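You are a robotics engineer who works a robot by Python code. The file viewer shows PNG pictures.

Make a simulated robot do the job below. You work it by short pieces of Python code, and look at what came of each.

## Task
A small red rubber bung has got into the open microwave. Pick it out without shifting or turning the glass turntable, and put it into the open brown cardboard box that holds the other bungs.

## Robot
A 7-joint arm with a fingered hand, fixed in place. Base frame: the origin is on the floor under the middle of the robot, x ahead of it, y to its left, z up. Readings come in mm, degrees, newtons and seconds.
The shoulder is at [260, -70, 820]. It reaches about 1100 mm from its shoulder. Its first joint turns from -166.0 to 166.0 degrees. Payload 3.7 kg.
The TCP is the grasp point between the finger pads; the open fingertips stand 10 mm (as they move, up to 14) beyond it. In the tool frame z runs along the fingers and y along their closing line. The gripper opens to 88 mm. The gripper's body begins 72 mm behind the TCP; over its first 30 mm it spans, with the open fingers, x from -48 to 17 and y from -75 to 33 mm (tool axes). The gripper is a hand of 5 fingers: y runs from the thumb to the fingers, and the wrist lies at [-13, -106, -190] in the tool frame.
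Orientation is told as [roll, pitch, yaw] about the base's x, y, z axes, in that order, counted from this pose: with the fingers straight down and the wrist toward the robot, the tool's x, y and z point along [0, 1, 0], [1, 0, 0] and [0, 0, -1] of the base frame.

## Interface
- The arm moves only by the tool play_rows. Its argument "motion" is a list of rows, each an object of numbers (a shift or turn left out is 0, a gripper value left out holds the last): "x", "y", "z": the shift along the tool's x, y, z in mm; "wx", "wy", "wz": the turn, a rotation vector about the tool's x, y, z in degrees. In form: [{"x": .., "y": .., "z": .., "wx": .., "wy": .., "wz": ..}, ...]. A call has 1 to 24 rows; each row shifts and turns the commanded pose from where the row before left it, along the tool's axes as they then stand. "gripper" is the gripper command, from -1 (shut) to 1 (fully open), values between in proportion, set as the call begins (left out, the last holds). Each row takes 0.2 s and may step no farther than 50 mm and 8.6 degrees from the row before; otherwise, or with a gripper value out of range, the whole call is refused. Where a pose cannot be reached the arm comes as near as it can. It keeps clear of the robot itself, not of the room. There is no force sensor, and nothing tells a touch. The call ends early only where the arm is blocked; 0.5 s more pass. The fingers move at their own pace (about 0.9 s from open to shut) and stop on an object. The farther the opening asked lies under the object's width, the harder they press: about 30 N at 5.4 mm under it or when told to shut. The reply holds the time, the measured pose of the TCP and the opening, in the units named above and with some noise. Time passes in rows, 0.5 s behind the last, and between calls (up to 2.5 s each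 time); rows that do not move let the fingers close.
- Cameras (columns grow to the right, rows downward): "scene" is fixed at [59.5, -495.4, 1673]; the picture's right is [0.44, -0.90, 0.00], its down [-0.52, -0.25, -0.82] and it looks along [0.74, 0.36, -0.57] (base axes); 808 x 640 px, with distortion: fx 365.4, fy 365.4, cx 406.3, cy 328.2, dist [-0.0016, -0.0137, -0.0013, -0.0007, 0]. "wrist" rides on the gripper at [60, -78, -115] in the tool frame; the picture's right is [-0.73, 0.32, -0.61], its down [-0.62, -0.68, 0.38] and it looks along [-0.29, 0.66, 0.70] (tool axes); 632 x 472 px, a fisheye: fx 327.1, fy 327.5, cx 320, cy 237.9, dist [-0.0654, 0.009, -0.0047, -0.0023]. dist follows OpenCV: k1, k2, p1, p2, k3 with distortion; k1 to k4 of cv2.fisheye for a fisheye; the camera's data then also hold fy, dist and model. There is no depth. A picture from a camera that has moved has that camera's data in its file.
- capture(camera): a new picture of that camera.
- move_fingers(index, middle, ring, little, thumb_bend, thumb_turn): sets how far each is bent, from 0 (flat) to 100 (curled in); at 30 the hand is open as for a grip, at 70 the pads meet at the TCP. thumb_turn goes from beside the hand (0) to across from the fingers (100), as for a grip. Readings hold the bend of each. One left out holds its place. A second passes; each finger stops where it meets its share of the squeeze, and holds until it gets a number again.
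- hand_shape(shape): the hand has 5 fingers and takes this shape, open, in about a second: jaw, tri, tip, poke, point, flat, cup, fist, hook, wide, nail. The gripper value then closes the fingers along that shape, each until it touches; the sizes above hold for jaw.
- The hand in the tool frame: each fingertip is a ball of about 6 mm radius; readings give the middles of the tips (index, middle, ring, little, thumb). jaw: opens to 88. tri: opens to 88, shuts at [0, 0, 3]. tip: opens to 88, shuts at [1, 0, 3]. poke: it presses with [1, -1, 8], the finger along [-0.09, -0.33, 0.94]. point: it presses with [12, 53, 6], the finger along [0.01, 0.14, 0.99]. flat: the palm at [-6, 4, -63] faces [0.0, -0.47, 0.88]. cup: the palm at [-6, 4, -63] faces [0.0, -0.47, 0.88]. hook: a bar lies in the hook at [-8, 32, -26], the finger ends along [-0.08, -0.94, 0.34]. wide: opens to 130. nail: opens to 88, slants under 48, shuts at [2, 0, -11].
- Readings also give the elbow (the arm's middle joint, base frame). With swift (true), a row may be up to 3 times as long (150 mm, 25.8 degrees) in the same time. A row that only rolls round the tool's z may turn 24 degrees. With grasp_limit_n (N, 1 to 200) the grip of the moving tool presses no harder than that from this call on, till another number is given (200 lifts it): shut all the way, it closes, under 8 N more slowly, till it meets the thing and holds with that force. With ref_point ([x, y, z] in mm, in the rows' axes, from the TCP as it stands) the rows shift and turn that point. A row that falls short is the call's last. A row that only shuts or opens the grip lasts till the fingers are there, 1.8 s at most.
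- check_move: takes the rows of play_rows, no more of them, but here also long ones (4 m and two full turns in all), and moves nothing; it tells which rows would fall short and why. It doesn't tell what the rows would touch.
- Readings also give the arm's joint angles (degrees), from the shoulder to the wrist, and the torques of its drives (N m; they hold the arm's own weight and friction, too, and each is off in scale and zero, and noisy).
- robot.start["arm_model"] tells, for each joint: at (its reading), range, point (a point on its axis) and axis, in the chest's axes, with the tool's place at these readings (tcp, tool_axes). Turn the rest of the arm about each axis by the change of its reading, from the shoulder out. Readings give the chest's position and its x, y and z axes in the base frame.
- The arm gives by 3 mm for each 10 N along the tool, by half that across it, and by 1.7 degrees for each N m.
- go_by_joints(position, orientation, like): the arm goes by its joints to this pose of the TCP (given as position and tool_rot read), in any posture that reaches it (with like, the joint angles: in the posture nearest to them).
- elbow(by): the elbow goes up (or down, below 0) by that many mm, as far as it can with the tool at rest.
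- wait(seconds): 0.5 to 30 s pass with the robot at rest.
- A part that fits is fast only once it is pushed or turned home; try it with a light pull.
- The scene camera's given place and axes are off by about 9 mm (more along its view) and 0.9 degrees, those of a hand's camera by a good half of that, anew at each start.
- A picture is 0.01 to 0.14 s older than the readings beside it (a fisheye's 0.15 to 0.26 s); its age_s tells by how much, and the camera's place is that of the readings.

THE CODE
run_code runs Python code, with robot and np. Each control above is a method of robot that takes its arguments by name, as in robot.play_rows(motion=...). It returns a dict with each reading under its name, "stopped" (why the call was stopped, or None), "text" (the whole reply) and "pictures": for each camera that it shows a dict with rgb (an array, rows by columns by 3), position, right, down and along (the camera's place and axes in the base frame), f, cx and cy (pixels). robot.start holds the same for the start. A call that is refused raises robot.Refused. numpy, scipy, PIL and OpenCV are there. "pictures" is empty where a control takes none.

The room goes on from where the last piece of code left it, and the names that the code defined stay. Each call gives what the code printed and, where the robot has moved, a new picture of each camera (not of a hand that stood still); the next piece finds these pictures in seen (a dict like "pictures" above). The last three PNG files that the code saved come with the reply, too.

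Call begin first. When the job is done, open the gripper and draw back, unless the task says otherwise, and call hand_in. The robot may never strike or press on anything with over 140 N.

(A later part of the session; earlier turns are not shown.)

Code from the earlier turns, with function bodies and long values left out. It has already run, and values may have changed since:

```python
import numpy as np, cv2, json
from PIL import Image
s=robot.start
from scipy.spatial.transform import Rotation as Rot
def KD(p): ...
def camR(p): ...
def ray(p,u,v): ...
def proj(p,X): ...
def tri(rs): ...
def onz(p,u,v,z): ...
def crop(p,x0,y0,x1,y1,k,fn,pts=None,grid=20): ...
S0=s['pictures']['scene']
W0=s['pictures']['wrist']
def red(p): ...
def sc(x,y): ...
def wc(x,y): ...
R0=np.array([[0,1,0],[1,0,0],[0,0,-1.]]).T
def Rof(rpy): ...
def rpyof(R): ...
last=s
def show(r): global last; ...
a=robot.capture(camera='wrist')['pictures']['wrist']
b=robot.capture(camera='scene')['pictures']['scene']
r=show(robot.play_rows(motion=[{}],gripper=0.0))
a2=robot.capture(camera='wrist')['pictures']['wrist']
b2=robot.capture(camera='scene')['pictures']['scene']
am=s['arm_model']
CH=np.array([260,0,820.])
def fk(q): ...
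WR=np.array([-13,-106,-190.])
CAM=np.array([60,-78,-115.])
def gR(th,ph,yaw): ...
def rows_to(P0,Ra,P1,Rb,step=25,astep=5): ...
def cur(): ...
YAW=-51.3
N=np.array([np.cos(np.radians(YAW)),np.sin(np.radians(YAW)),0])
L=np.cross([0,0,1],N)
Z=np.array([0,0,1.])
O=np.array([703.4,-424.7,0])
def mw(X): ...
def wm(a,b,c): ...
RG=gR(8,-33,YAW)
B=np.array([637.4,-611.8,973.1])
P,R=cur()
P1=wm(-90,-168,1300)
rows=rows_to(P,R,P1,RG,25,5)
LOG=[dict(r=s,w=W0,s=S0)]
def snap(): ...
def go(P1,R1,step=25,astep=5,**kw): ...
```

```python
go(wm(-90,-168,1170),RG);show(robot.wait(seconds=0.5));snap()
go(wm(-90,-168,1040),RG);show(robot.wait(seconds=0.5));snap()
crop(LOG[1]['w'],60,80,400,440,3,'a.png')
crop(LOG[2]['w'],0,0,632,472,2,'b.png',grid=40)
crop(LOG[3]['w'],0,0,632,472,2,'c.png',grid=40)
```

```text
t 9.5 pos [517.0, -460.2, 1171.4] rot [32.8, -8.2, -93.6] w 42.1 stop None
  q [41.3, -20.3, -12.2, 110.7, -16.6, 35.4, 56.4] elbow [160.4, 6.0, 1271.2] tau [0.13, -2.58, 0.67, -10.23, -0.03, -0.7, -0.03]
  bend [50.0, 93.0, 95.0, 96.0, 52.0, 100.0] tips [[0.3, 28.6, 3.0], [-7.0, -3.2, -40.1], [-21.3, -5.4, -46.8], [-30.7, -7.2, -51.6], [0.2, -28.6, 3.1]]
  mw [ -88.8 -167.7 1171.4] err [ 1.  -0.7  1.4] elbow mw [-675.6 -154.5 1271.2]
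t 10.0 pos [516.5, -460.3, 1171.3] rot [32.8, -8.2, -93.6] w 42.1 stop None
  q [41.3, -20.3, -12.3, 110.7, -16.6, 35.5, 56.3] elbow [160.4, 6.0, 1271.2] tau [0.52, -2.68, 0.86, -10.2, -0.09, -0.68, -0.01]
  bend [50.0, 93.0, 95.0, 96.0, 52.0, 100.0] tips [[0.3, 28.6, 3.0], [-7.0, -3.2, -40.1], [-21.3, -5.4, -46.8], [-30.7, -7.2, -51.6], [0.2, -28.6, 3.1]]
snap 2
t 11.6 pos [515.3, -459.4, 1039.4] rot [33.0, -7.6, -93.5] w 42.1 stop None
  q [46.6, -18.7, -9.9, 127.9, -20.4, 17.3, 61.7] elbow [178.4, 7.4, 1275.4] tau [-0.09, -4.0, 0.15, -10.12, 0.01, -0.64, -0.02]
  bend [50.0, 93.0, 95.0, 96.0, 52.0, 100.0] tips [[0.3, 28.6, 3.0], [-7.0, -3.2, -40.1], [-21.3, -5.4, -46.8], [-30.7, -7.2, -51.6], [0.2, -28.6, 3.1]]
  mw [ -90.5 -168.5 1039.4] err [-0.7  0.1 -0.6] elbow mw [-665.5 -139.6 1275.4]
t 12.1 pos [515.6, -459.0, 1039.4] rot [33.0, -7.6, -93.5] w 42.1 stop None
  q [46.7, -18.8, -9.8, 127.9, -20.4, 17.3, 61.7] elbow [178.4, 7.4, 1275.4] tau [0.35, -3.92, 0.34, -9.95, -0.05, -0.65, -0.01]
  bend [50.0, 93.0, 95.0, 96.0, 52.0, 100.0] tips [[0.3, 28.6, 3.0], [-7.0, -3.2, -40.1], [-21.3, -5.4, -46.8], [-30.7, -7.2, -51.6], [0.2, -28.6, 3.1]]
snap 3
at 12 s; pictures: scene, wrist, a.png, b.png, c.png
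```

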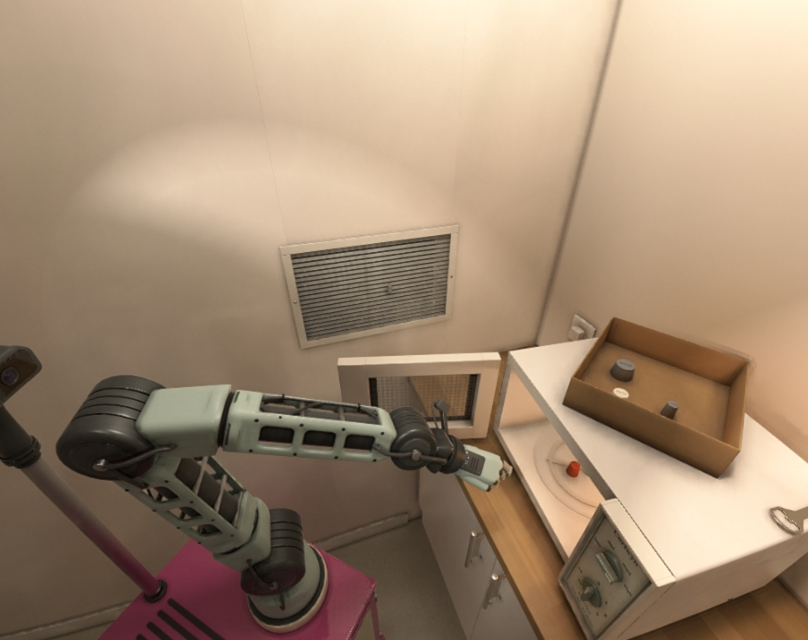

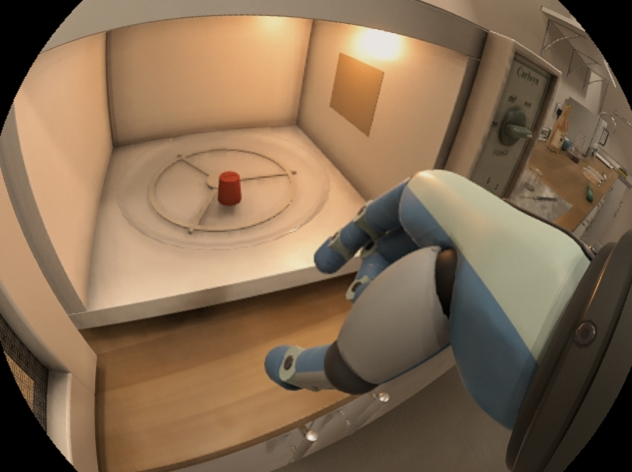

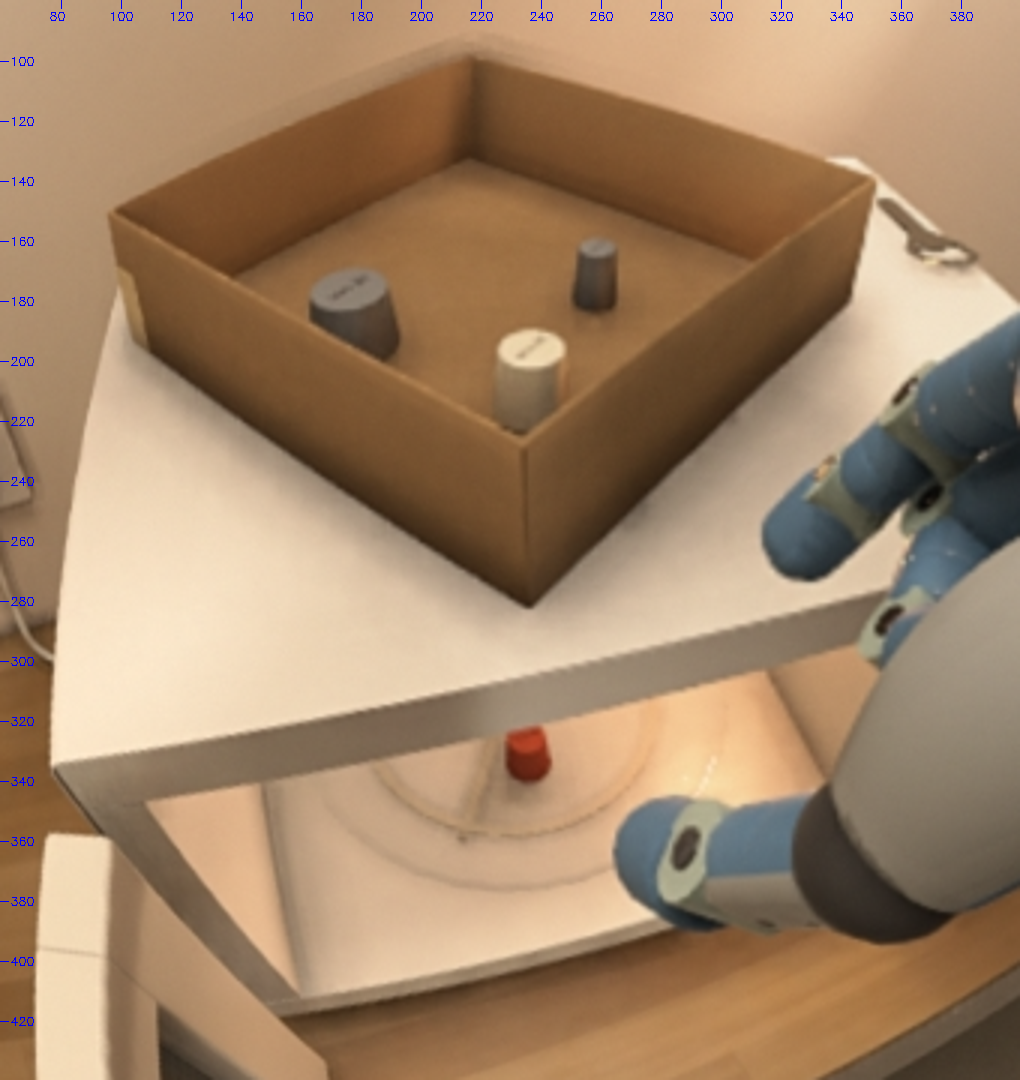

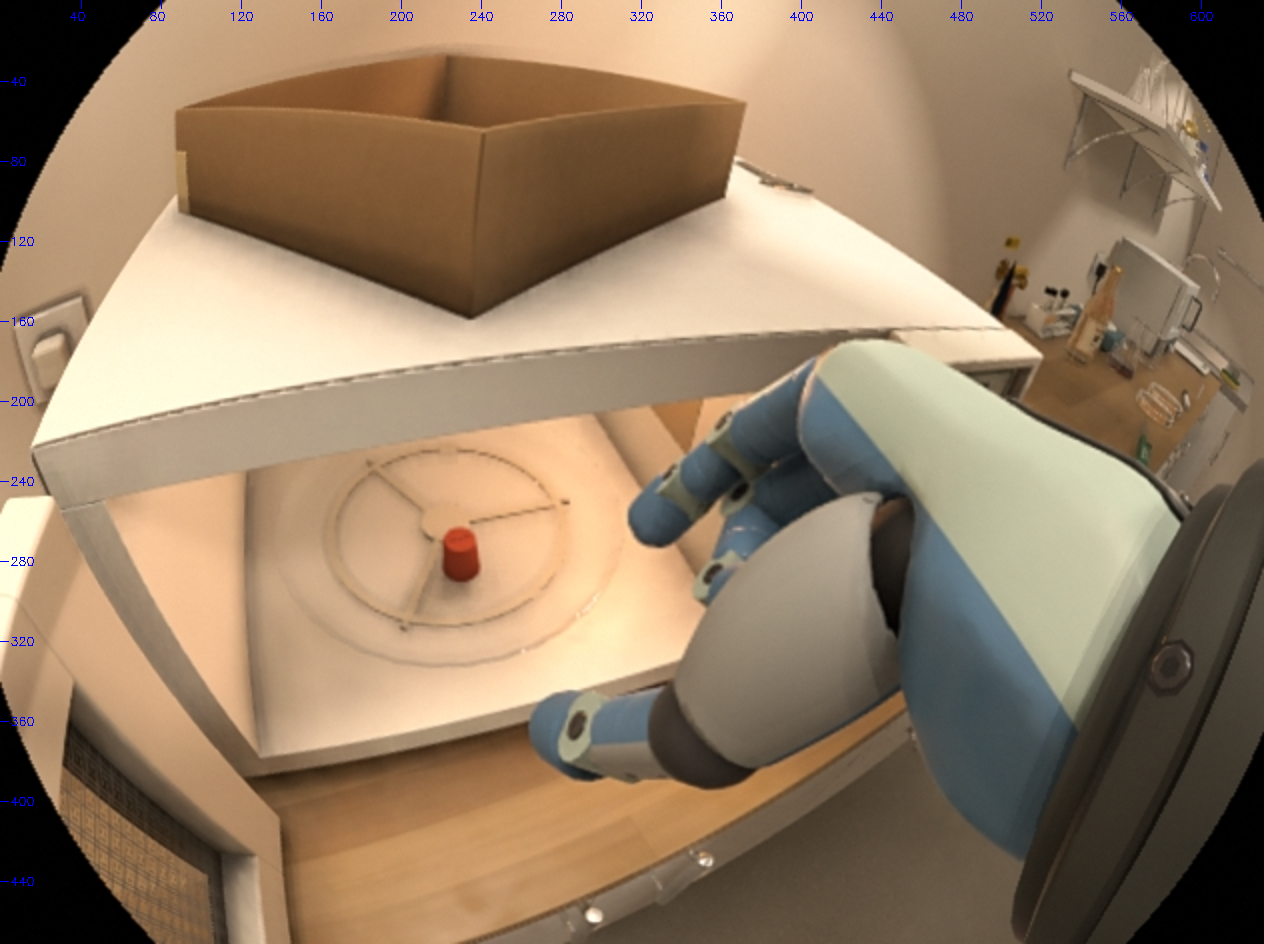

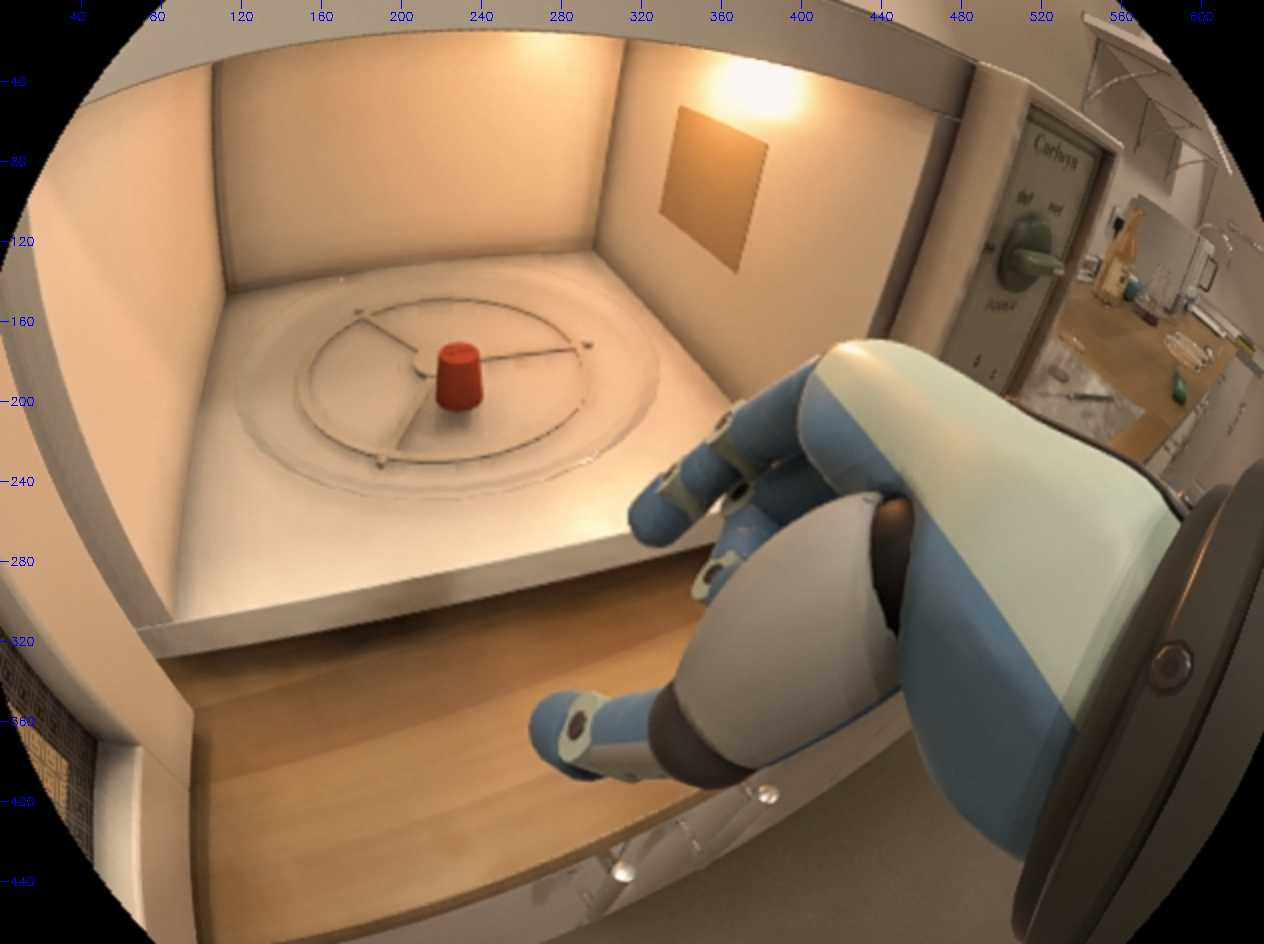

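```python
from scipy.optimize import least_squares
def c1(x,y): return (60+(x+.5)/3-.5,80+(y+.5)/3-.5)
OBS=[]
def add(cam,f,**kw):
    for k,v in kw.items(): OBS.append((cam,k,f(*v)))
add(1,c1,bnb=(529,607),bnt=(524,440),blt=(109,212),bft=(474,55),brt=(876,180),brb=(851,299),blb=(136,343),tFL=(52,767),cTL=(144,802),fFL=(300,995),r1=(462,838),g1=(597,246),g2=(351,288),g3=(532,348))
add(2,wc,bnb=(472,318),bnt=(484,130),blt=(176,110),bft=(449,55),brt=(746,102),brb=(725,196),blb=(180,211),tFL=(33,448),cTL=(105,501),fFL=(260,756),r1=(404,628),r2=(370,463),r3=(566,502),tFR=(1005,328),pFR=(1042,356),btop=(460,539))
add(3,wc,fFL=(173,622),r1=(381,464),r2=(358,312),r3=(588,345),btop=(460,351),pFR=(1124,147))
add('s',sc,bnb=(430,313),bnt=(457,233),blt=(583,52),bft=(988,180),brt=(960,452),brb=(893,533),tFL=(268,155),fFL=(238,388),r1=(383,481),tFR=(765,845),pFR=(712,858),btop=(464,493),g1=(759,313),g2=(616,191),g3=(603,278))
def wb(x,y): return (280+(x+.5)/5-.5,320+(y+.5)/5-.5)
add(0,wb,bnb=(728,355),brb=(951,610),brt=(1080,596),r3=(531,493),btop=(487,358))
def adj(p,x):
    q=dict(p);Rc=camR(p);q['position']=p['position']+Rc@x[:3]
    Rn=Rc@Rot.from_rotvec(np.radians(x[3:6])).as_matrix();q['right'],q['down'],q['along']=Rn.T
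    return q
# fingertip balls in the wrist picture
TIPOBS=[]
def BA():
    global XW,XS,PT
    names=sorted({o[1] for o in OBS})
    def cam(c,x): return adj(S0,x[6:12]) if c=='s' else adj(LOG[c]['w'],x[:6])
    x0=[0.]*12
    for n in names: x0+=list(tri([ray(cam(c,np.zeros(12)),*uv) for c,k,uv in OBS if k==n])[0])
    def res(x):
        cs={c:cam(c,x) for c in {o[0] for o in OBS}};out=[]
        for c,k,uv in OBS:
            i=names.index(k);out+=list((proj(cs[c],x[12+3*i:15+3*i])[0]-uv)/1.0)
        for c,X,uv,sg in TIPOBS: out+=list((proj(cam(c,x),X)[0]-uv)/sg)
        out+=list(x[:3]/3.5)+list(x[3:6]/.35)+list(x[6:9]/6)+list(x[9:12]/.55)
        return np.array(out)
    r=least_squares(res,np.array(x0),loss='soft_l1')
    XW=r.x[:6];XS=r.x[6:12];PT={n:r.x[12+3*i:15+3*i] for i,n in enumerate(names)}
    e=r.fun[:2*len(OBS)].reshape(-1,2);print('rms',np.sqrt((e**2).mean()),'XW',np.round(XW,2).tolist(),'XS',np.round(XS,2).tolist())
    for (c,k,uv),ee in zip(OBS,e):
        if np.linalg.norm(ee)>2: print('  bad',c,k,ee)
    print('tip res',r.fun[2*len(OBS):-12])
    for n in names: print(n,PT[n],mw(PT[n]))
BA()
l=LOG[3];P=np.array(l['r']['position']);R=Rof(l['r']['tool_rot'])
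tips=P+np.array(l['r']['fingertips'])@R.T
print(proj(l['w'],tips),proj(adj(l['w'],XW),tips))
crop(l['w'],200,160,400,410,5,'a.png',pts=proj(adj(l['w'],XW),tips))
```

```text
rms 0.3776064341356716 XW [0.45, -1.12, 1.9, -0.12, 0.09, -0.06] XS [0.23, -1.22, -5.05, -0.13, -0.22, -0.02]
tip res []
bft [ 780.1 -833.7 1250.7] [ 367.1 -195.9 1250.7]
blb [ 835.6 -602.9 1182.2] [ 221.7   -8.2 1182.2]
blt [ 840.9 -606.9 1246.8] [ 228.1   -6.6 1246.8]
bnb [ 597.8 -547.  1180.6] [  29.4 -158.9 1180.6]
bnt [ 598.1 -547.1 1247.6] [  29.6 -158.7 1247.6]
brb [ 540.1 -775.8 1183.9] [ 171.9 -346.9 1183.9]
brt [ 540.5 -775.6 1248.9] [ 172.  -346.5 1248.9]
btop [ 636.9 -611.3  990. ] [ 104.1 -168.5  990. ]
cTL [ 696.2 -437.1 1147.4] [   5.1  -13.4 1147.4]
fFL [ 696.5 -437.8  945.3] [  5.9 -13.6 945.3]
g1 [ 646.1 -714.  1213.6] [ 190.  -225.6 1213.6]
g2 [ 724.5 -638.6 1214.8] [ 180.1 -117.3 1214.8]
g3 [ 637.3 -632.7 1213.2] [ 121.  -181.7 1213.2]
pFR [ 341.5 -686.9 1180.7] [ -21.7 -446.4 1180.7]
r1 [ 655.4 -560.7  949.7] [  76.1 -122.5  949.7]
r2 [ 756.7 -685.2  951.3] [ 236.6 -121.3  951.3]
r3 [ 597.8 -709.4  952.2] [ 156.1 -260.4  952.2]
tFL [ 712.6 -421.7 1177.1] [   3.4    9.1 1177.1]
tFR [ 359.6 -709.4 1178.3] [   7.3 -446.3 1178.3]
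[[330.7 255.6]
 [390.  287.7]
 [424.2 307.1]
 [446.1 319.6]
 [289.7 350.9]] [[329.3 257.3]
 [389.2 290.8]
 [423.9 310.5]
 [445.9 323. ]
 [287.6 354.1]]
at 12 s; pictures: a.png
```

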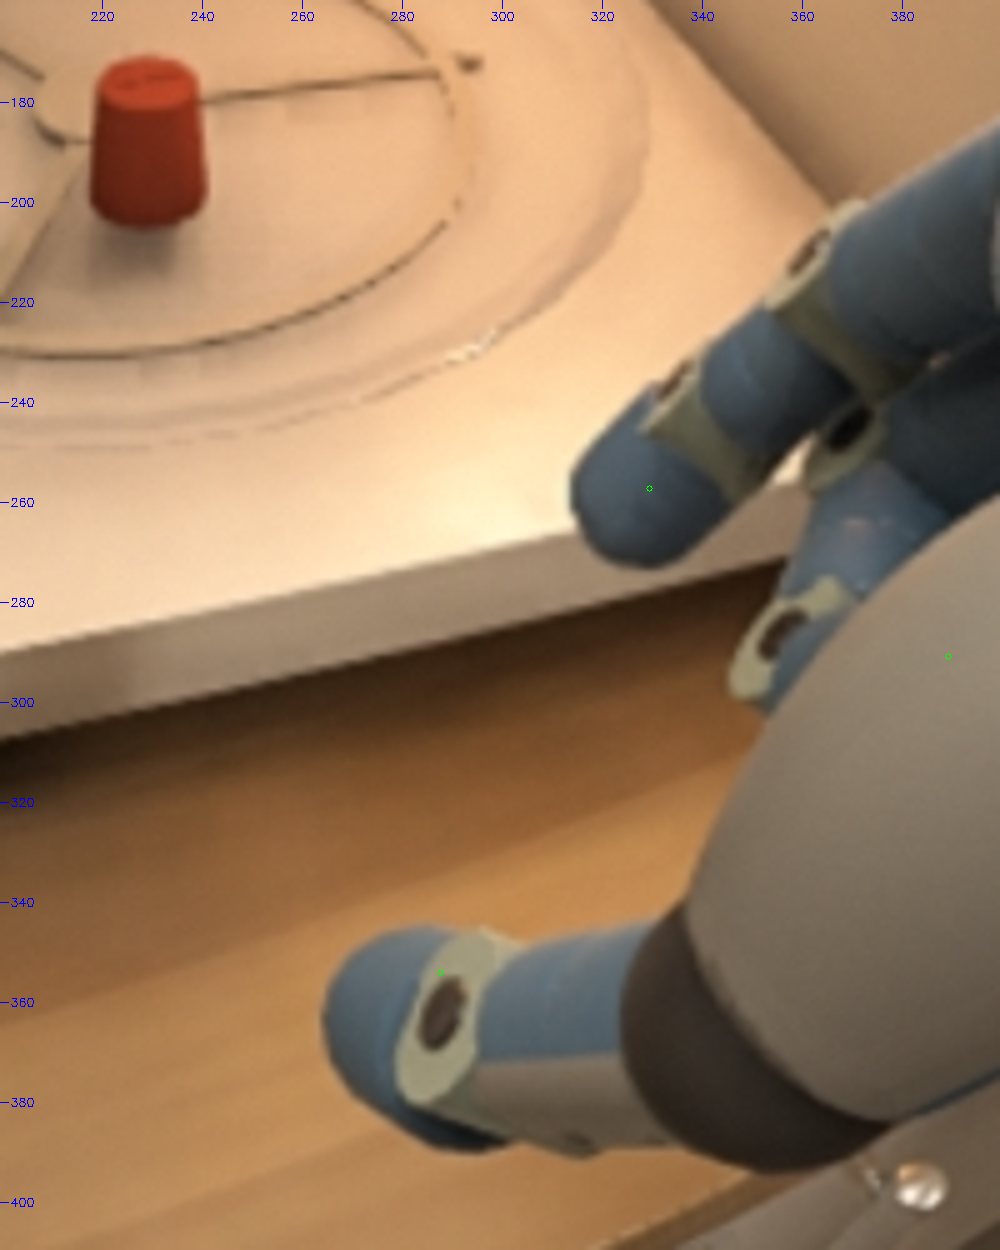

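```python
Sa=adj(S0,XS)
l=LOG[1];P=np.array(l['r']['position']);R=Rof(l['r']['tool_rot'])
c=P+R@CAM;pts=proj(Sa,[c,c+20*Z,c+40*Z,P+R@WR,P]);print(pts)
crop(l['s'],370,250,560,400,6,'a.png',pts=pts)
l=LOG[3];P=np.array(l['r']['position']);R=Rof(l['r']['tool_rot'])
c=P+R@CAM;pts=proj(Sa,[c,c+20*Z,c+40*Z,P+R@WR,P]);print(pts)
crop(l['s'],370,380,540,510,7,'b.png',pts=pts)
def cone(Ct,rt,rb,h):
    a=np.linspace(0,2*np.pi,24,endpoint=False);e=np.c_[np.cos(a),np.sin(a),0*a]
    return np.vstack([Ct+rt*e,Ct-h*Z+rb*e])
crop(l['w'],200,160,260,220,15,'c.png',pts=proj(adj(l['w'],XW),cone(PT['btop'],8.5,10.7,26)),grid=10)
```

```text
[[461.8 291. ]
 [463.  278.6]
 [464.2 265.7]
 [408.4 306.8]
 [515.4 368.3]]
[[450.2 413. ]
 [450.9 405.5]
 [451.7 397.8]
 [408.8 438.8]
 [492.6 467.7]]
at 12 s; pictures: a.png, b.png, c.png
```

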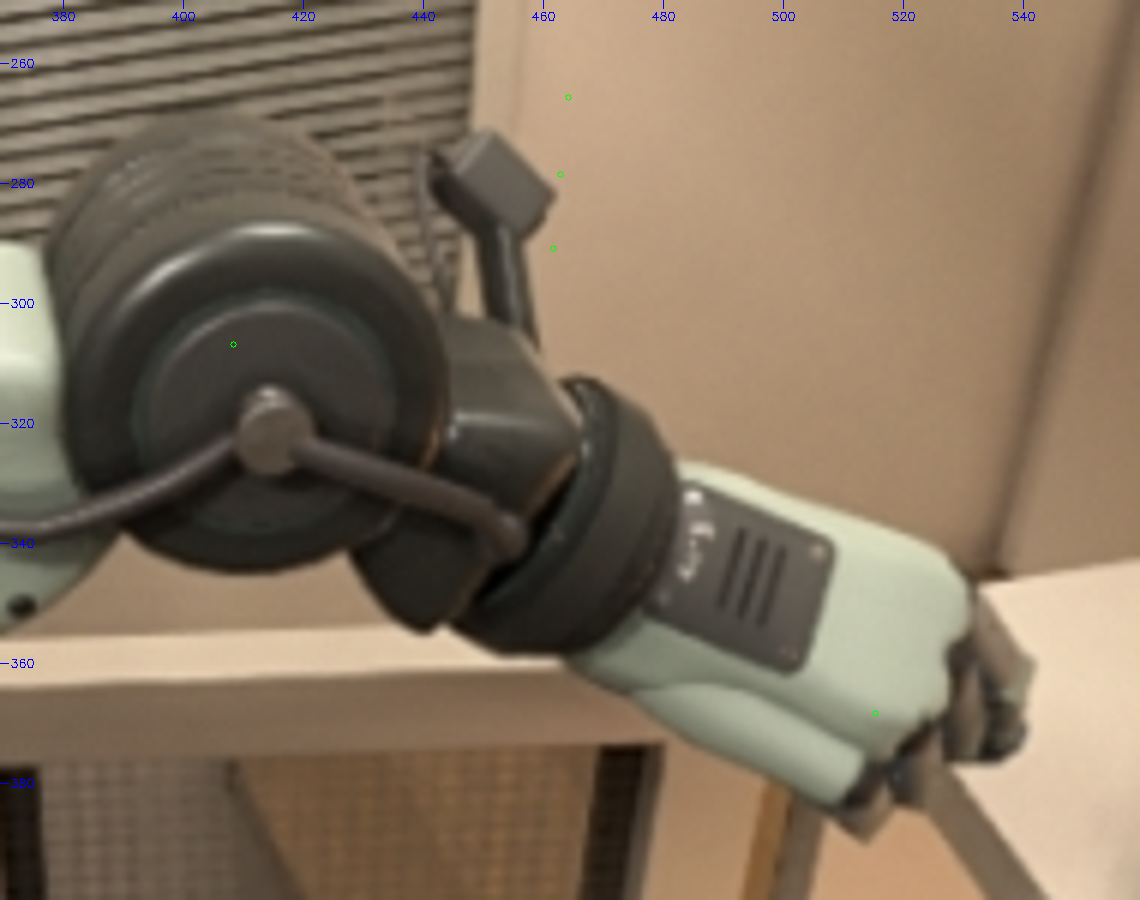

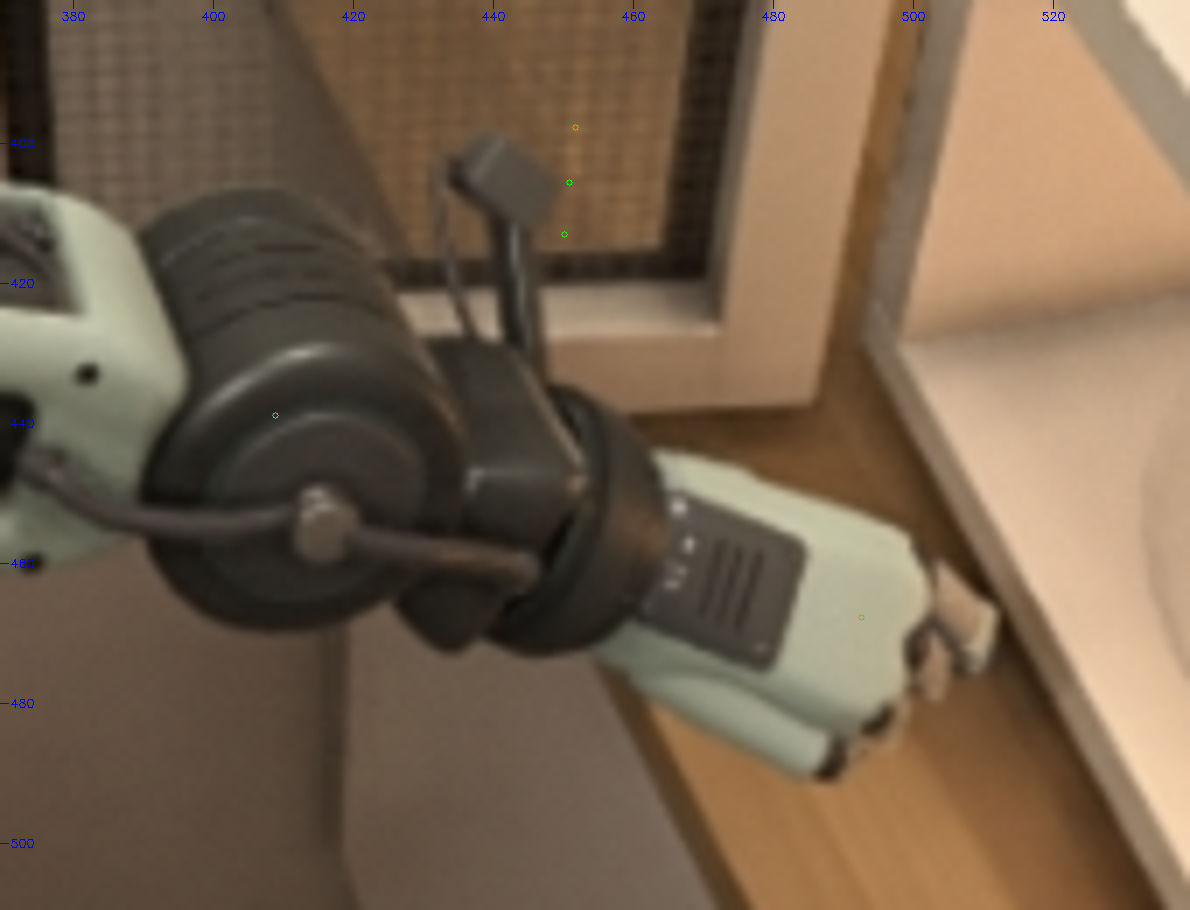

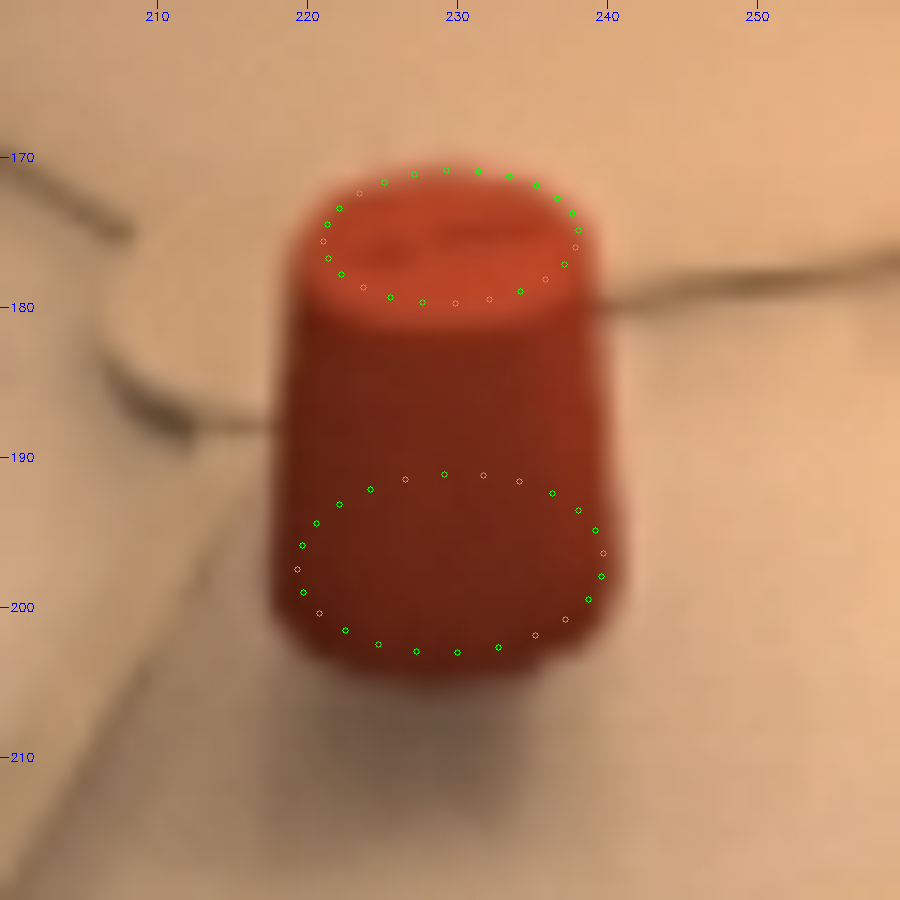

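```python
ims=[]
for g in (-0.5,-1.0,0.0):
    show(robot.play_rows(motion=[{},{},{}],gripper=g,grasp_limit_n=10));l=snap()
    P=np.array(l['r']['position']);R=Rof(l['r']['tool_rot']);tips=P+np.array(l['r']['fingertips'])[[0,4]]@R.T
    pp=proj(adj(l['w'],XW),tips);print(pp)
    crop(l['w'],250,220,390,400,4,'t.png',pts=pp);ims.append(np.array(Image.open('t.png')))
Image.fromarray(np.hstack(ims)).save('a.png')
```

```text
t 13.5 pos [515.6, -459.0, 1039.4] rot [33.0, -7.5, -93.5] w 20.3 stop None
  q [46.7, -18.8, -9.8, 127.9, -20.4, 17.3, 61.7] elbow [178.4, 7.4, 1275.4] tau [0.58, -3.62, 0.34, -9.84, -0.08, -0.75, -0.01]
  bend [60.0, 93.0, 95.0, 96.0, 60.0, 100.0] tips [[-0.1, 16.2, 3.7], [-6.9, -3.5, -38.6], [-21.7, -5.9, -45.7], [-30.7, -6.7, -51.2], [0.5, -17.8, 2.3]]
snap 4
[[321.3 276.5]
 [297.1 332.8]]
t 15.2 pos [515.6, -459.0, 1039.4] rot [33.0, -7.6, -93.5] w 0.3 stop None
  q [46.7, -18.8, -9.8, 127.9, -20.4, 17.3, 61.7] elbow [178.4, 7.4, 1275.4] tau [0.57, -3.7, 0.4, -9.87, -0.07, -0.72, 0.02]
  bend [71.0, 96.0, 97.0, 98.0, 70.0, 100.0] tips [[2.2, 1.9, 3.2], [-6.6, -2.8, -42.8], [-20.8, -6.4, -49.8], [-30.4, -7.2, -54.3], [-0.3, -4.8, 2.4]]
snap 5
[[308.5 296.2]
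 [308.5 310.3]]
t 16.8 pos [515.6, -459.0, 1039.4] rot [33.0, -7.5, -93.5] w 43.6 stop None
  q [46.7, -18.8, -9.8, 127.9, -20.4, 17.3, 61.7] elbow [178.4, 7.4, 1275.4] tau [0.72, -3.74, 0.42, -10.01, -0.04, -0.72, 0.02]
  bend [50.0, 93.0, 95.0, 96.0, 50.0, 100.0] tips [[-0.3, 28.3, 3.2], [-6.6, -2.6, -40.1], [-21.2, -6.5, -46.8], [-31.1, -6.9, -51.9], [-0.6, -29.2, 1.9]]
snap 6
[[329.7 258.7]
 [290.  355.9]]
at 17 s; pictures: scene, wrist, t.png, a.png
```

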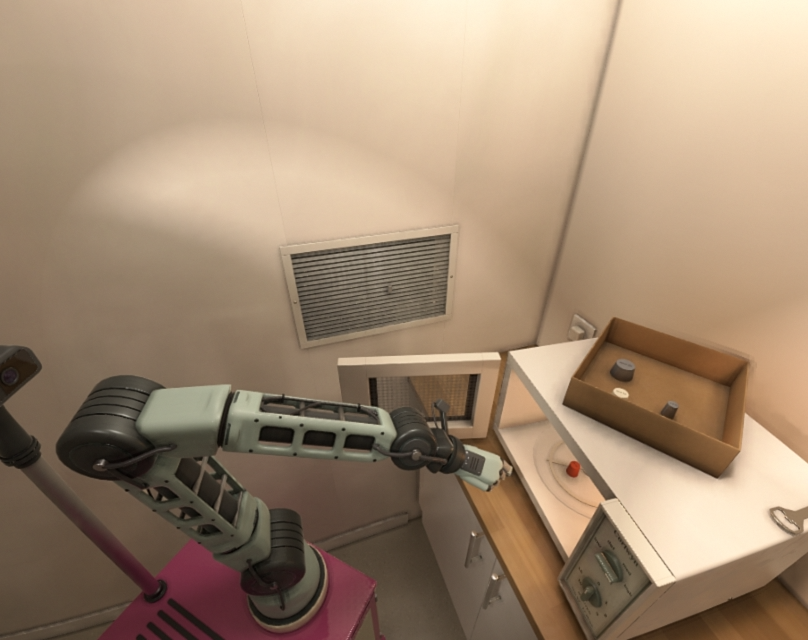

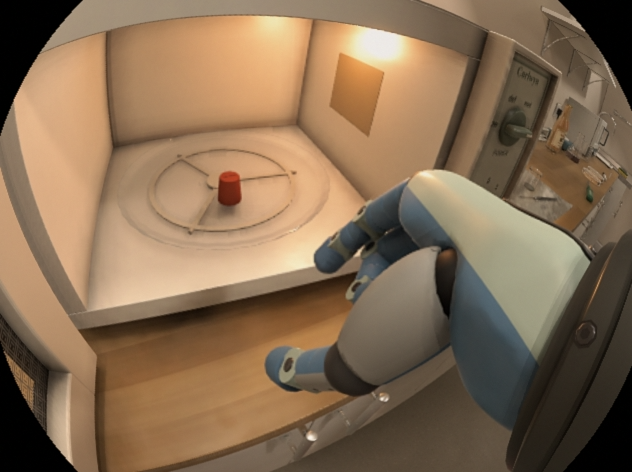

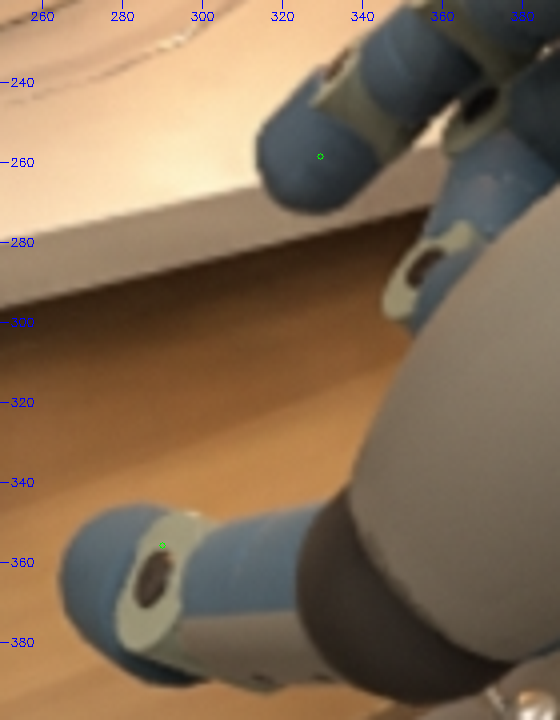

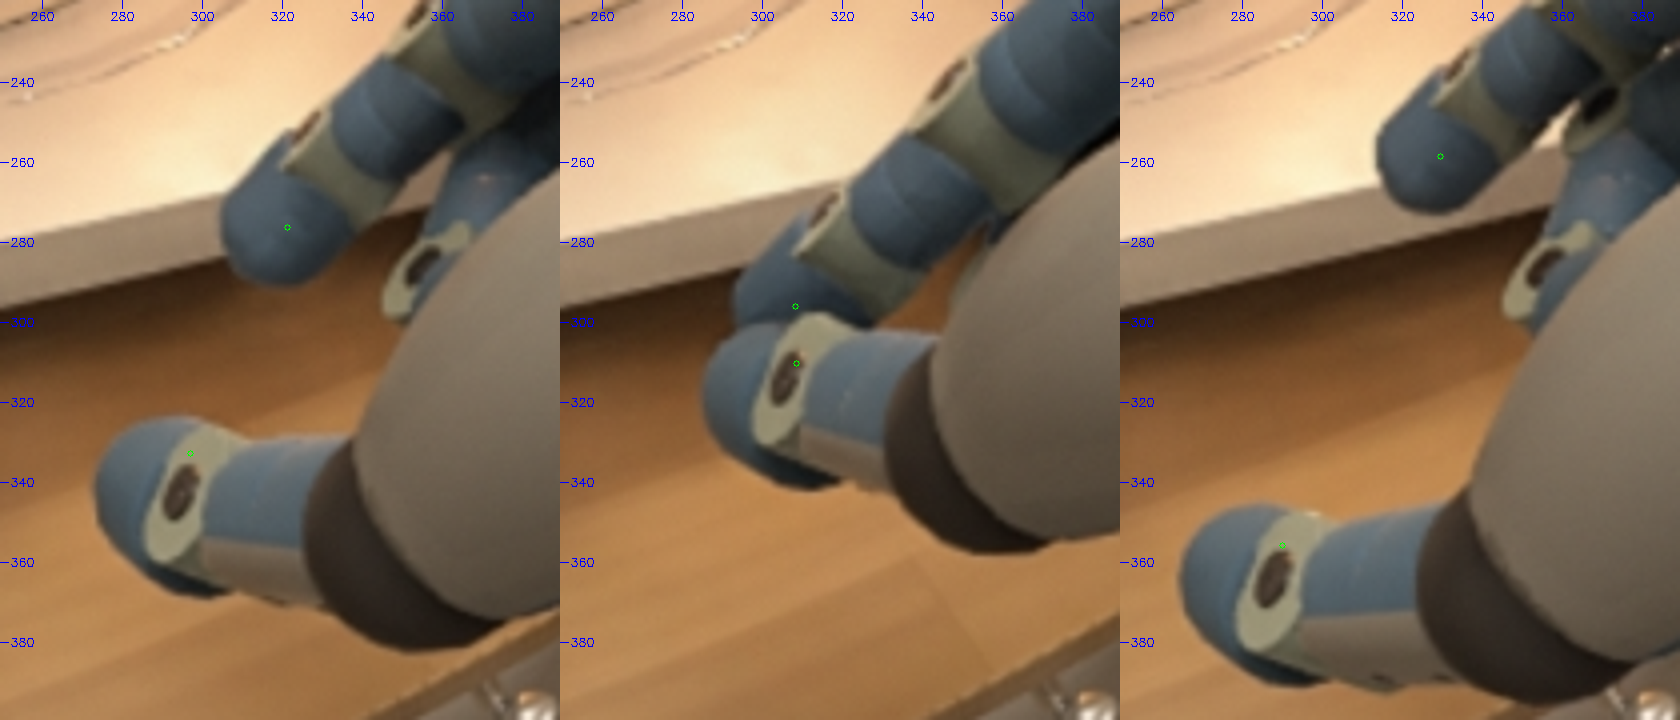

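```python
P,R=cur()
rows=rows_to(P,R,wm(-30,-195,1008),RG,40)+rows_to(wm(-30,-195,1008),RG,wm(55,-195,1003),RG,40)+rows_to(wm(55,-195,1003),RG,wm(84,-191,987),RG,40)+rows_to(wm(84,-191,987),RG,wm(104,-168.5,982),RG,40)
print(robot.check_move(motion=rows)['text'])
go(wm(-30,-195,1008),RG,15);show(robot.wait(seconds=0.5));snap()
go(wm(35,-195,1005),RG,10);show(robot.wait(seconds=0.5));l=snap()
crop(l['s'],420,360,640,560,5,'a.png')
```

```text
every row is in reach
fingertips at the last pose, as now bent (base frame): [[638.0, -639.0, 984.0], [610.0, -603.0, 1011.0], [595.0, -599.0, 1009.0], [584.0, -597.0, 1008.0], [640.0, -583.0, 976.0]]
t 18.2 pos [532.8, -524.0, 1006.3] rot [33.1, -7.9, -93.4] w 43.6 stop None
  q [41.2, -9.3, -19.0, 124.7, -15.7, 9.9, 55.3] elbow [225.0, -57.7, 1287.2] tau [1.07, -8.75, 0.49, -9.33, -0.09, -0.85, 0.04]
  bend [50.0, 93.0, 95.0, 96.0, 50.0, 100.0] tips [[-0.3, 28.3, 3.2], [-6.6, -2.6, -40.1], [-21.2, -6.5, -46.8], [-31.1, -6.9, -51.9], [-0.6, -29.2, 1.9]]
  mw [ -29.2 -195.2 1006.3] err [ 0.3 -0.8 -1.7] elbow mw [-585.5 -143.9 1287.2]
t 18.7 pos [532.5, -523.8, 1006.5] rot [33.1, -7.9, -93.5] w 43.6 stop None
  q [41.3, -9.4, -18.9, 124.7, -15.8, 9.8, 55.4] elbow [225.0, -57.7, 1287.2] tau [0.92, -8.5, 0.61, -9.42, -0.06, -0.77, 0.02]
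  bend [50.0, 93.0, 95.0, 96.0, 50.0, 100.0] tips [[-0.3, 28.3, 3.2], [-6.6, -2.6, -40.1], [-21.2, -6.5, -46.8], [-31.1, -6.9, -51.9], [-0.6, -29.2, 1.9]]
snap 7
t 20.5 pos [572.5, -572.9, 1006.4] rot [32.8, -8.5, -93.5] w 43.6 stop None
  q [36.6, -1.2, -23.8, 117.2, -7.9, 9.0, 49.0] elbow [274.1, -98.3, 1289.1] tau [0.82, -12.33, -0.12, -9.3, -0.05, -0.89, 0.04]
  bend [50.0, 93.0, 95.0, 96.0, 50.0, 100.0] tips [[-0.3, 28.3, 3.2], [-6.6, -2.6, -40.1], [-21.2, -6.5, -46.8], [-31.1, -6.9, -51.9], [-0.6, -29.2, 1.9]]
  mw [  33.8 -194.8 1006.4] err [-0.6  1.   1.4] elbow mw [-523.1 -131.  1289.1]
t 21.0 pos [572.3, -572.8, 1006.1] rot [32.8, -8.5, -93.5] w 43.6 stop None
  q [36.6, -1.3, -23.7, 117.3, -8.0, 8.9, 49.1] elbow [274.1, -98.3, 1289.1] tau [0.52, -12.66, -0.07, -9.36, -0.03, -0.78, 0.05]
  bend [50.0, 93.0, 95.0, 96.0, 50.0, 100.0] tips [[-0.3, 28.3, 3.2], [-6.6, -2.6, -40.1], [-21.2, -6.5, -46.8], [-31.1, -6.9, -51.9], [-0.6, -29.2, 1.9]]
snap 8
at 21 s; pictures: scene, wrist, a.png
```

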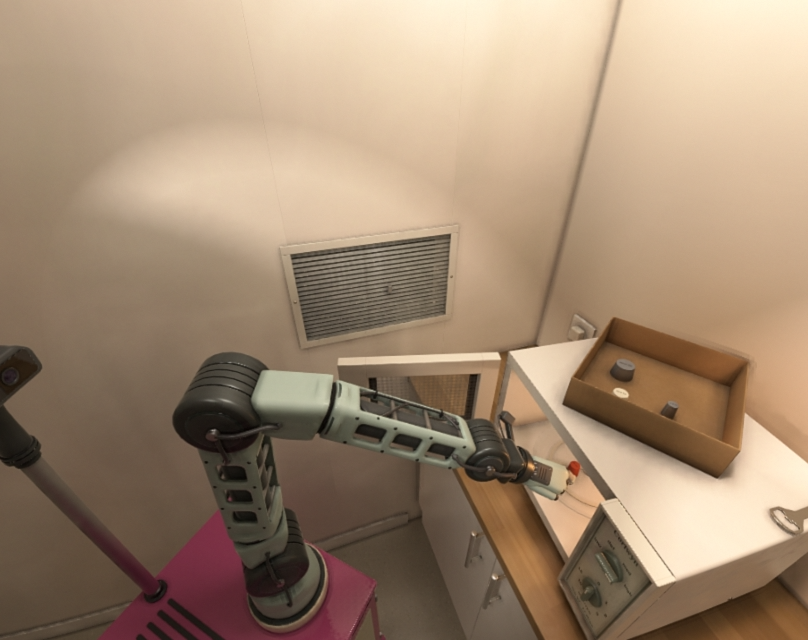

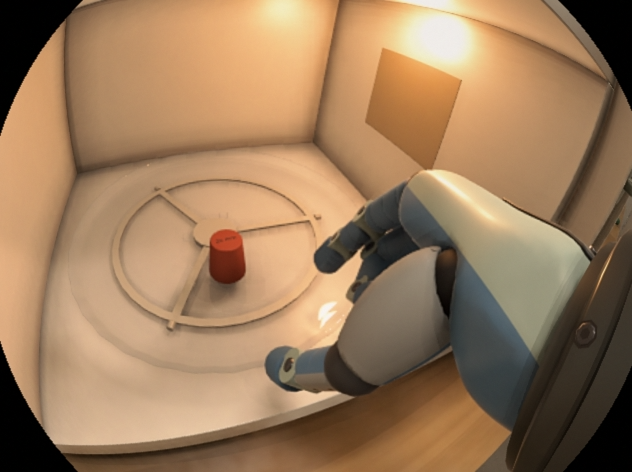

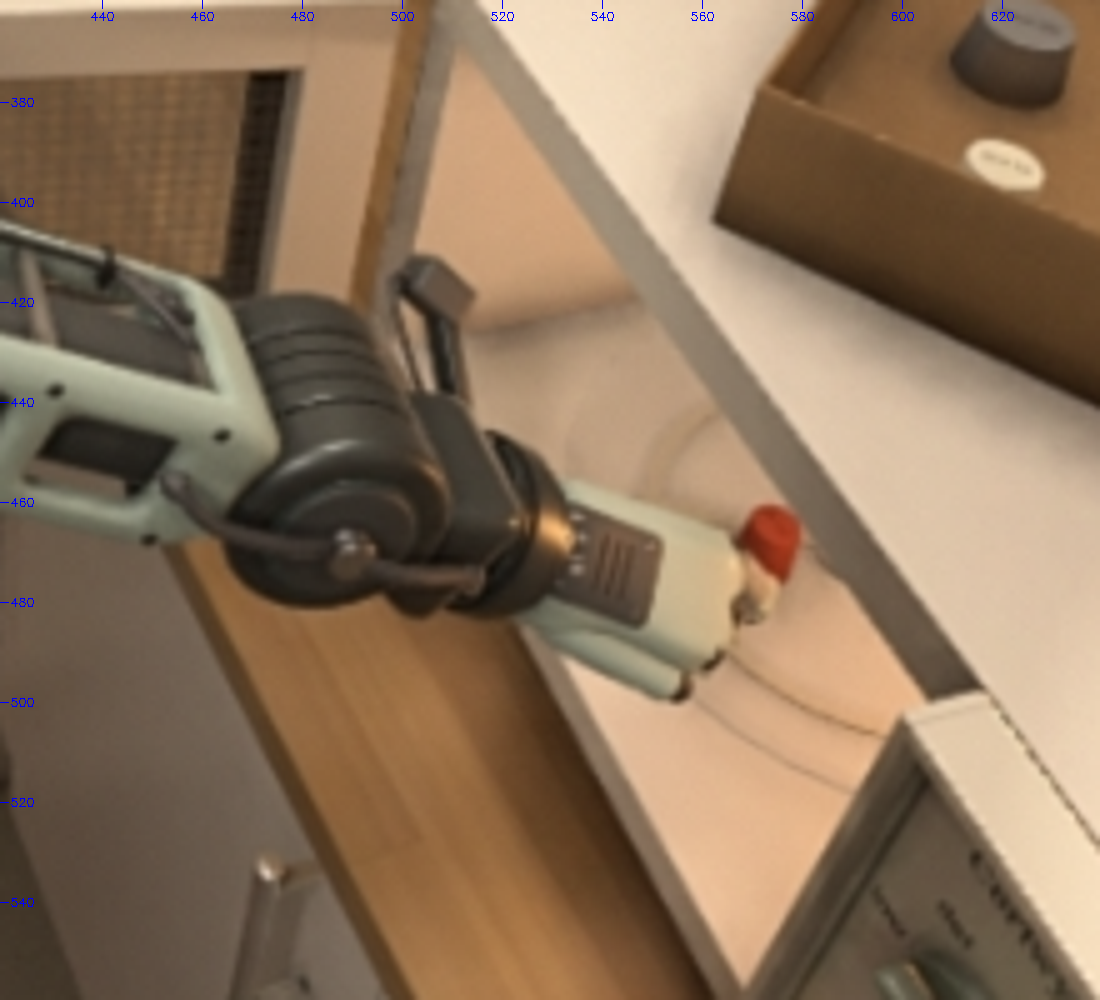

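```python
from scipy.spatial import ConvexHull
from scipy.ndimage import map_coordinates, gaussian_filter
def outline(p,c0):
    im=p['rgb'].astype(float)
    f=gaussian_filter(im[...,1],0.5)/gaussian_filter(im[...,0],0.5)
    g=gaussian_filter(im[...,1],0.5)
    out=[]
    for a in np.linspace(0,2*np.pi,40,endpoint=False):
        t=np.arange(0,70,.1);xs=c0[0]+t*np.cos(a);ys=c0[1]+t*np.sin(a)
        v=map_coordinates(f,[ys,xs],order=1);i=np.argmax(v>0.55)
        gv=map_coordinates(g,[ys,xs],order=1);lo=max(i-25,0);hi=min(i+25,len(t)-1)
        if gv[hi]-gv[lo]>20:
            j=lo+np.argmax(gv[lo:hi]>(gv[lo]+gv[hi])/2);out.append((xs[j],ys[j]))
    return np.array(out)
def sdist(p,x,pts):
    a=np.linspace(0,2*np.pi,72,endpoint=False);e=np.c_[np.cos(a),np.sin(a),0*a]
    q=proj(p,np.vstack([x[:3]+x[3]*e,x[:3]-x[5]*Z+x[4]*e]));h=ConvexHull(q).equations
    return (pts@h[:,:2].T+h[:,2]).max(1)
def fitcone(ids,x0,fix=False):
    cs=[adj(LOG[i]['w'],XW) for i in ids];ol=[outline(c,proj(c,x0[:3]-13*Z)[0]) for c in cs]
    def res(x): return np.r_[np.concatenate([sdist(c,x,o) for c,o in zip(cs,ol)]),(x[3:]-x0[3:])*(30 if fix else 0.01)]
    r=least_squares(res,x0,loss='soft_l1',f_scale=.5)
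    print(ids,'top',r.x[:3],'mw',mw(r.x[:3]),'rt,rb,h',r.x[3:],'rms',[round(float(np.sqrt((sdist(c,r.x,o)**2).mean())),2) for c,o in zip(cs,ol)])
    return r.x
x0=np.r_[PT['btop'],9.7,12.3,27]
xc=fitcone([2,3,7,8],x0)
fitcone([2,3],xc,True);fitcone([3,8],xc,True);fitcone([7,8],xc,True);fitcone([2,8],xc,True)
for i in (7,8): print(fitcone([i],xc,True))
l=LOG[8];crop(l['w'],190,210,270,300,10,'a.png',pts=proj(adj(l['w'],XW),cone(xc[:3],*xc[3:])),grid=10)
```

```text
code12:6: RuntimeWarning: divide by zero encountered in divide
  f=gaussian_filter(im[...,1],0.5)/gaussian_filter(im[...,0],0.5)
code12:6: RuntimeWarning: invalid value encountered in divide
  f=gaussian_filter(im[...,1],0.5)/gaussian_filter(im[...,0],0.5)
[2, 3, 7, 8] top [ 640.2 -615.3  984.9] mw [ 109.3 -168.5  984.9] rt,rb,h [10.5 12.8 27. ] rms [0.33, 0.54, 0.44, 0.41]
[2, 3] top [ 639.3 -614.6  986.3] mw [ 108.1 -168.7  986.3] rt,rb,h [10.5 12.8 27. ] rms [0.25, 0.2]
[3, 8] top [ 639.8 -614.3  986.3] mw [ 108.2 -168.2  986.3] rt,rb,h [10.5 12.8 27. ] rms [0.47, 0.32]
[7, 8] top [ 640.8 -616.1  983.9] mw [ 110.2 -168.5  983.9] rt,rb,h [10.5 12.8 27. ] rms [0.32, 0.38]
[2, 8] top [ 640.1 -614.7  985.6] mw [ 108.7 -168.2  985.6] rt,rb,h [10.5 12.8 27. ] rms [0.43, 0.26]
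[7] top [ 639.8 -614.7  984.8] mw [ 108.5 -168.4  984.8] rt,rb,h [10.5 12.8 27. ] rms [0.17]
[ 639.8 -614.7  984.8   10.5   12.8   27. ]
[8] top [ 640.2 -614.7  985.7] mw [ 108.8 -168.1  985.7] rt,rb,h [10.5 12.8 27. ] rms [0.21]
[ 640.2 -614.7  985.7   10.5   12.8   27. ]
at 21 s; pictures: a.png
```

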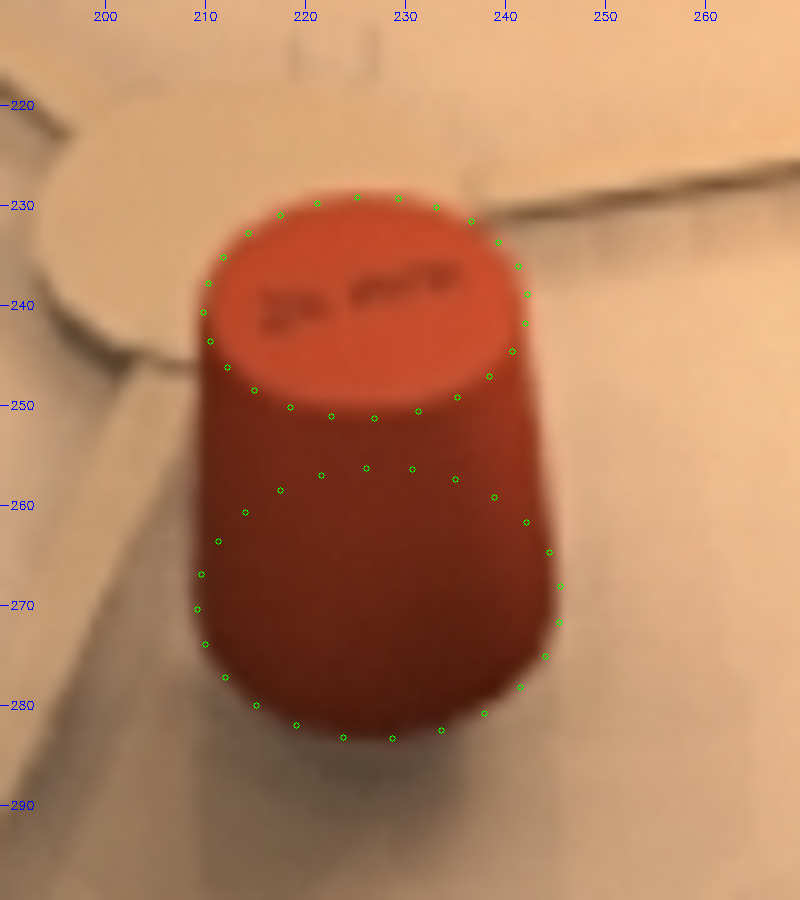

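```python
go(wm(62,-196,998),RG,8);go(wm(80,-196,992),RG,6);show(robot.wait(seconds=0.5));l=snap()
xc=fitcone([2,3,7,8,9],xc)
fitcone([3,9],xc,True);fitcone([7,9],xc,True);fitcone([9],xc,True)
crop(LOG[7]['w'],0,0,632,472,2,'a.png',grid=40)
crop(LOG[8]['w'],0,0,632,472,2,'b.png',grid=40)
crop(LOG[9]['w'],0,0,632,472,2,'c.png',grid=40)
```

```text
t 22.7 pos [592.3, -595.6, 998.1] rot [33.0, -7.7, -93.4] w 43.6 stop None
  q [37.5, 3.0, -23.7, 113.9, 4.6, 8.9, 37.9] elbow [298.6, -121.2, 1285.0] tau [0.07, -14.54, -0.77, -9.52, -0.06, -0.71, 0.08]
  bend [50.0, 93.0, 95.0, 96.0, 50.0, 100.0] tips [[-0.3, 28.3, 3.2], [-6.6, -2.6, -40.1], [-21.2, -6.5, -46.8], [-31.1, -6.9, -51.9], [-0.6, -29.2, 1.9]]
  mw [  63.9 -193.6  998.1] err [3.1 0.  0.1] elbow mw [-490.  -126.2 1285. ]
t 23.7 pos [599.2, -611.3, 993.3] rot [32.9, -7.8, -93.5] w 43.6 stop None
  q [40.3, 5.2, -21.3, 112.2, 9.8, 8.7, 33.1] elbow [313.8, -133.8, 1280.4] tau [0.16, -15.13, -0.67, -9.76, -0.02, -0.86, 0.07]
  bend [50.0, 93.0, 95.0, 96.0, 50.0, 100.0] tips [[-0.3, 28.3, 3.2], [-6.6, -2.6, -40.1], [-21.2, -6.5, -46.8], [-31.1, -6.9, -51.9], [-0.6, -29.2, 1.9]]
  mw [  80.5 -198.   993.3] err [-1.3 -1.6  1.3] elbow mw [-470.6 -122.2 1280.4]
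t 24.2 pos [599.3, -611.2, 993.3] rot [32.9, -7.8, -93.5] w 43.6 stop None
  q [40.3, 5.2, -21.4, 112.2, 9.8, 8.6, 33.1] elbow [313.8, -133.8, 1280.4] tau [0.51, -16.14, -0.69, -9.26, 0.03, -0.78, -0.01]
  bend [50.0, 93.0, 95.0, 96.0, 50.0, 100.0] tips [[-0.3, 28.3, 3.2], [-6.6, -2.6, -40.1], [-21.2, -6.5, -46.8], [-31.1, -6.9, -51.9], [-0.6, -29.2, 1.9]]
snap 9
[2, 3, 7, 8, 9] top [ 638.7 -612.3  987.1] mw [ 106.  -167.8  987.1] rt,rb,h [10.3 12.6 26.4] rms [0.49, 0.5, 0.59, 0.72, 0.61]
[3, 9] top [ 638.3 -611.3  987.9] mw [ 105.  -167.5  987.9] rt,rb,h [10.3 12.6 26.4] rms [0.54, 0.33]
[7, 9] top [ 638.8 -612.4  986.2] mw [ 106.2 -167.8  986.2] rt,rb,h [10.3 12.6 26.4] rms [0.4, 0.3]
[9] top [ 638.7 -611.9  986.9] mw [ 105.6 -167.5  986.9] rt,rb,h [10.3 12.6 26.4] rms [0.16]
at 24 s; pictures: scene, wrist, a.png, b.png, c.png
```

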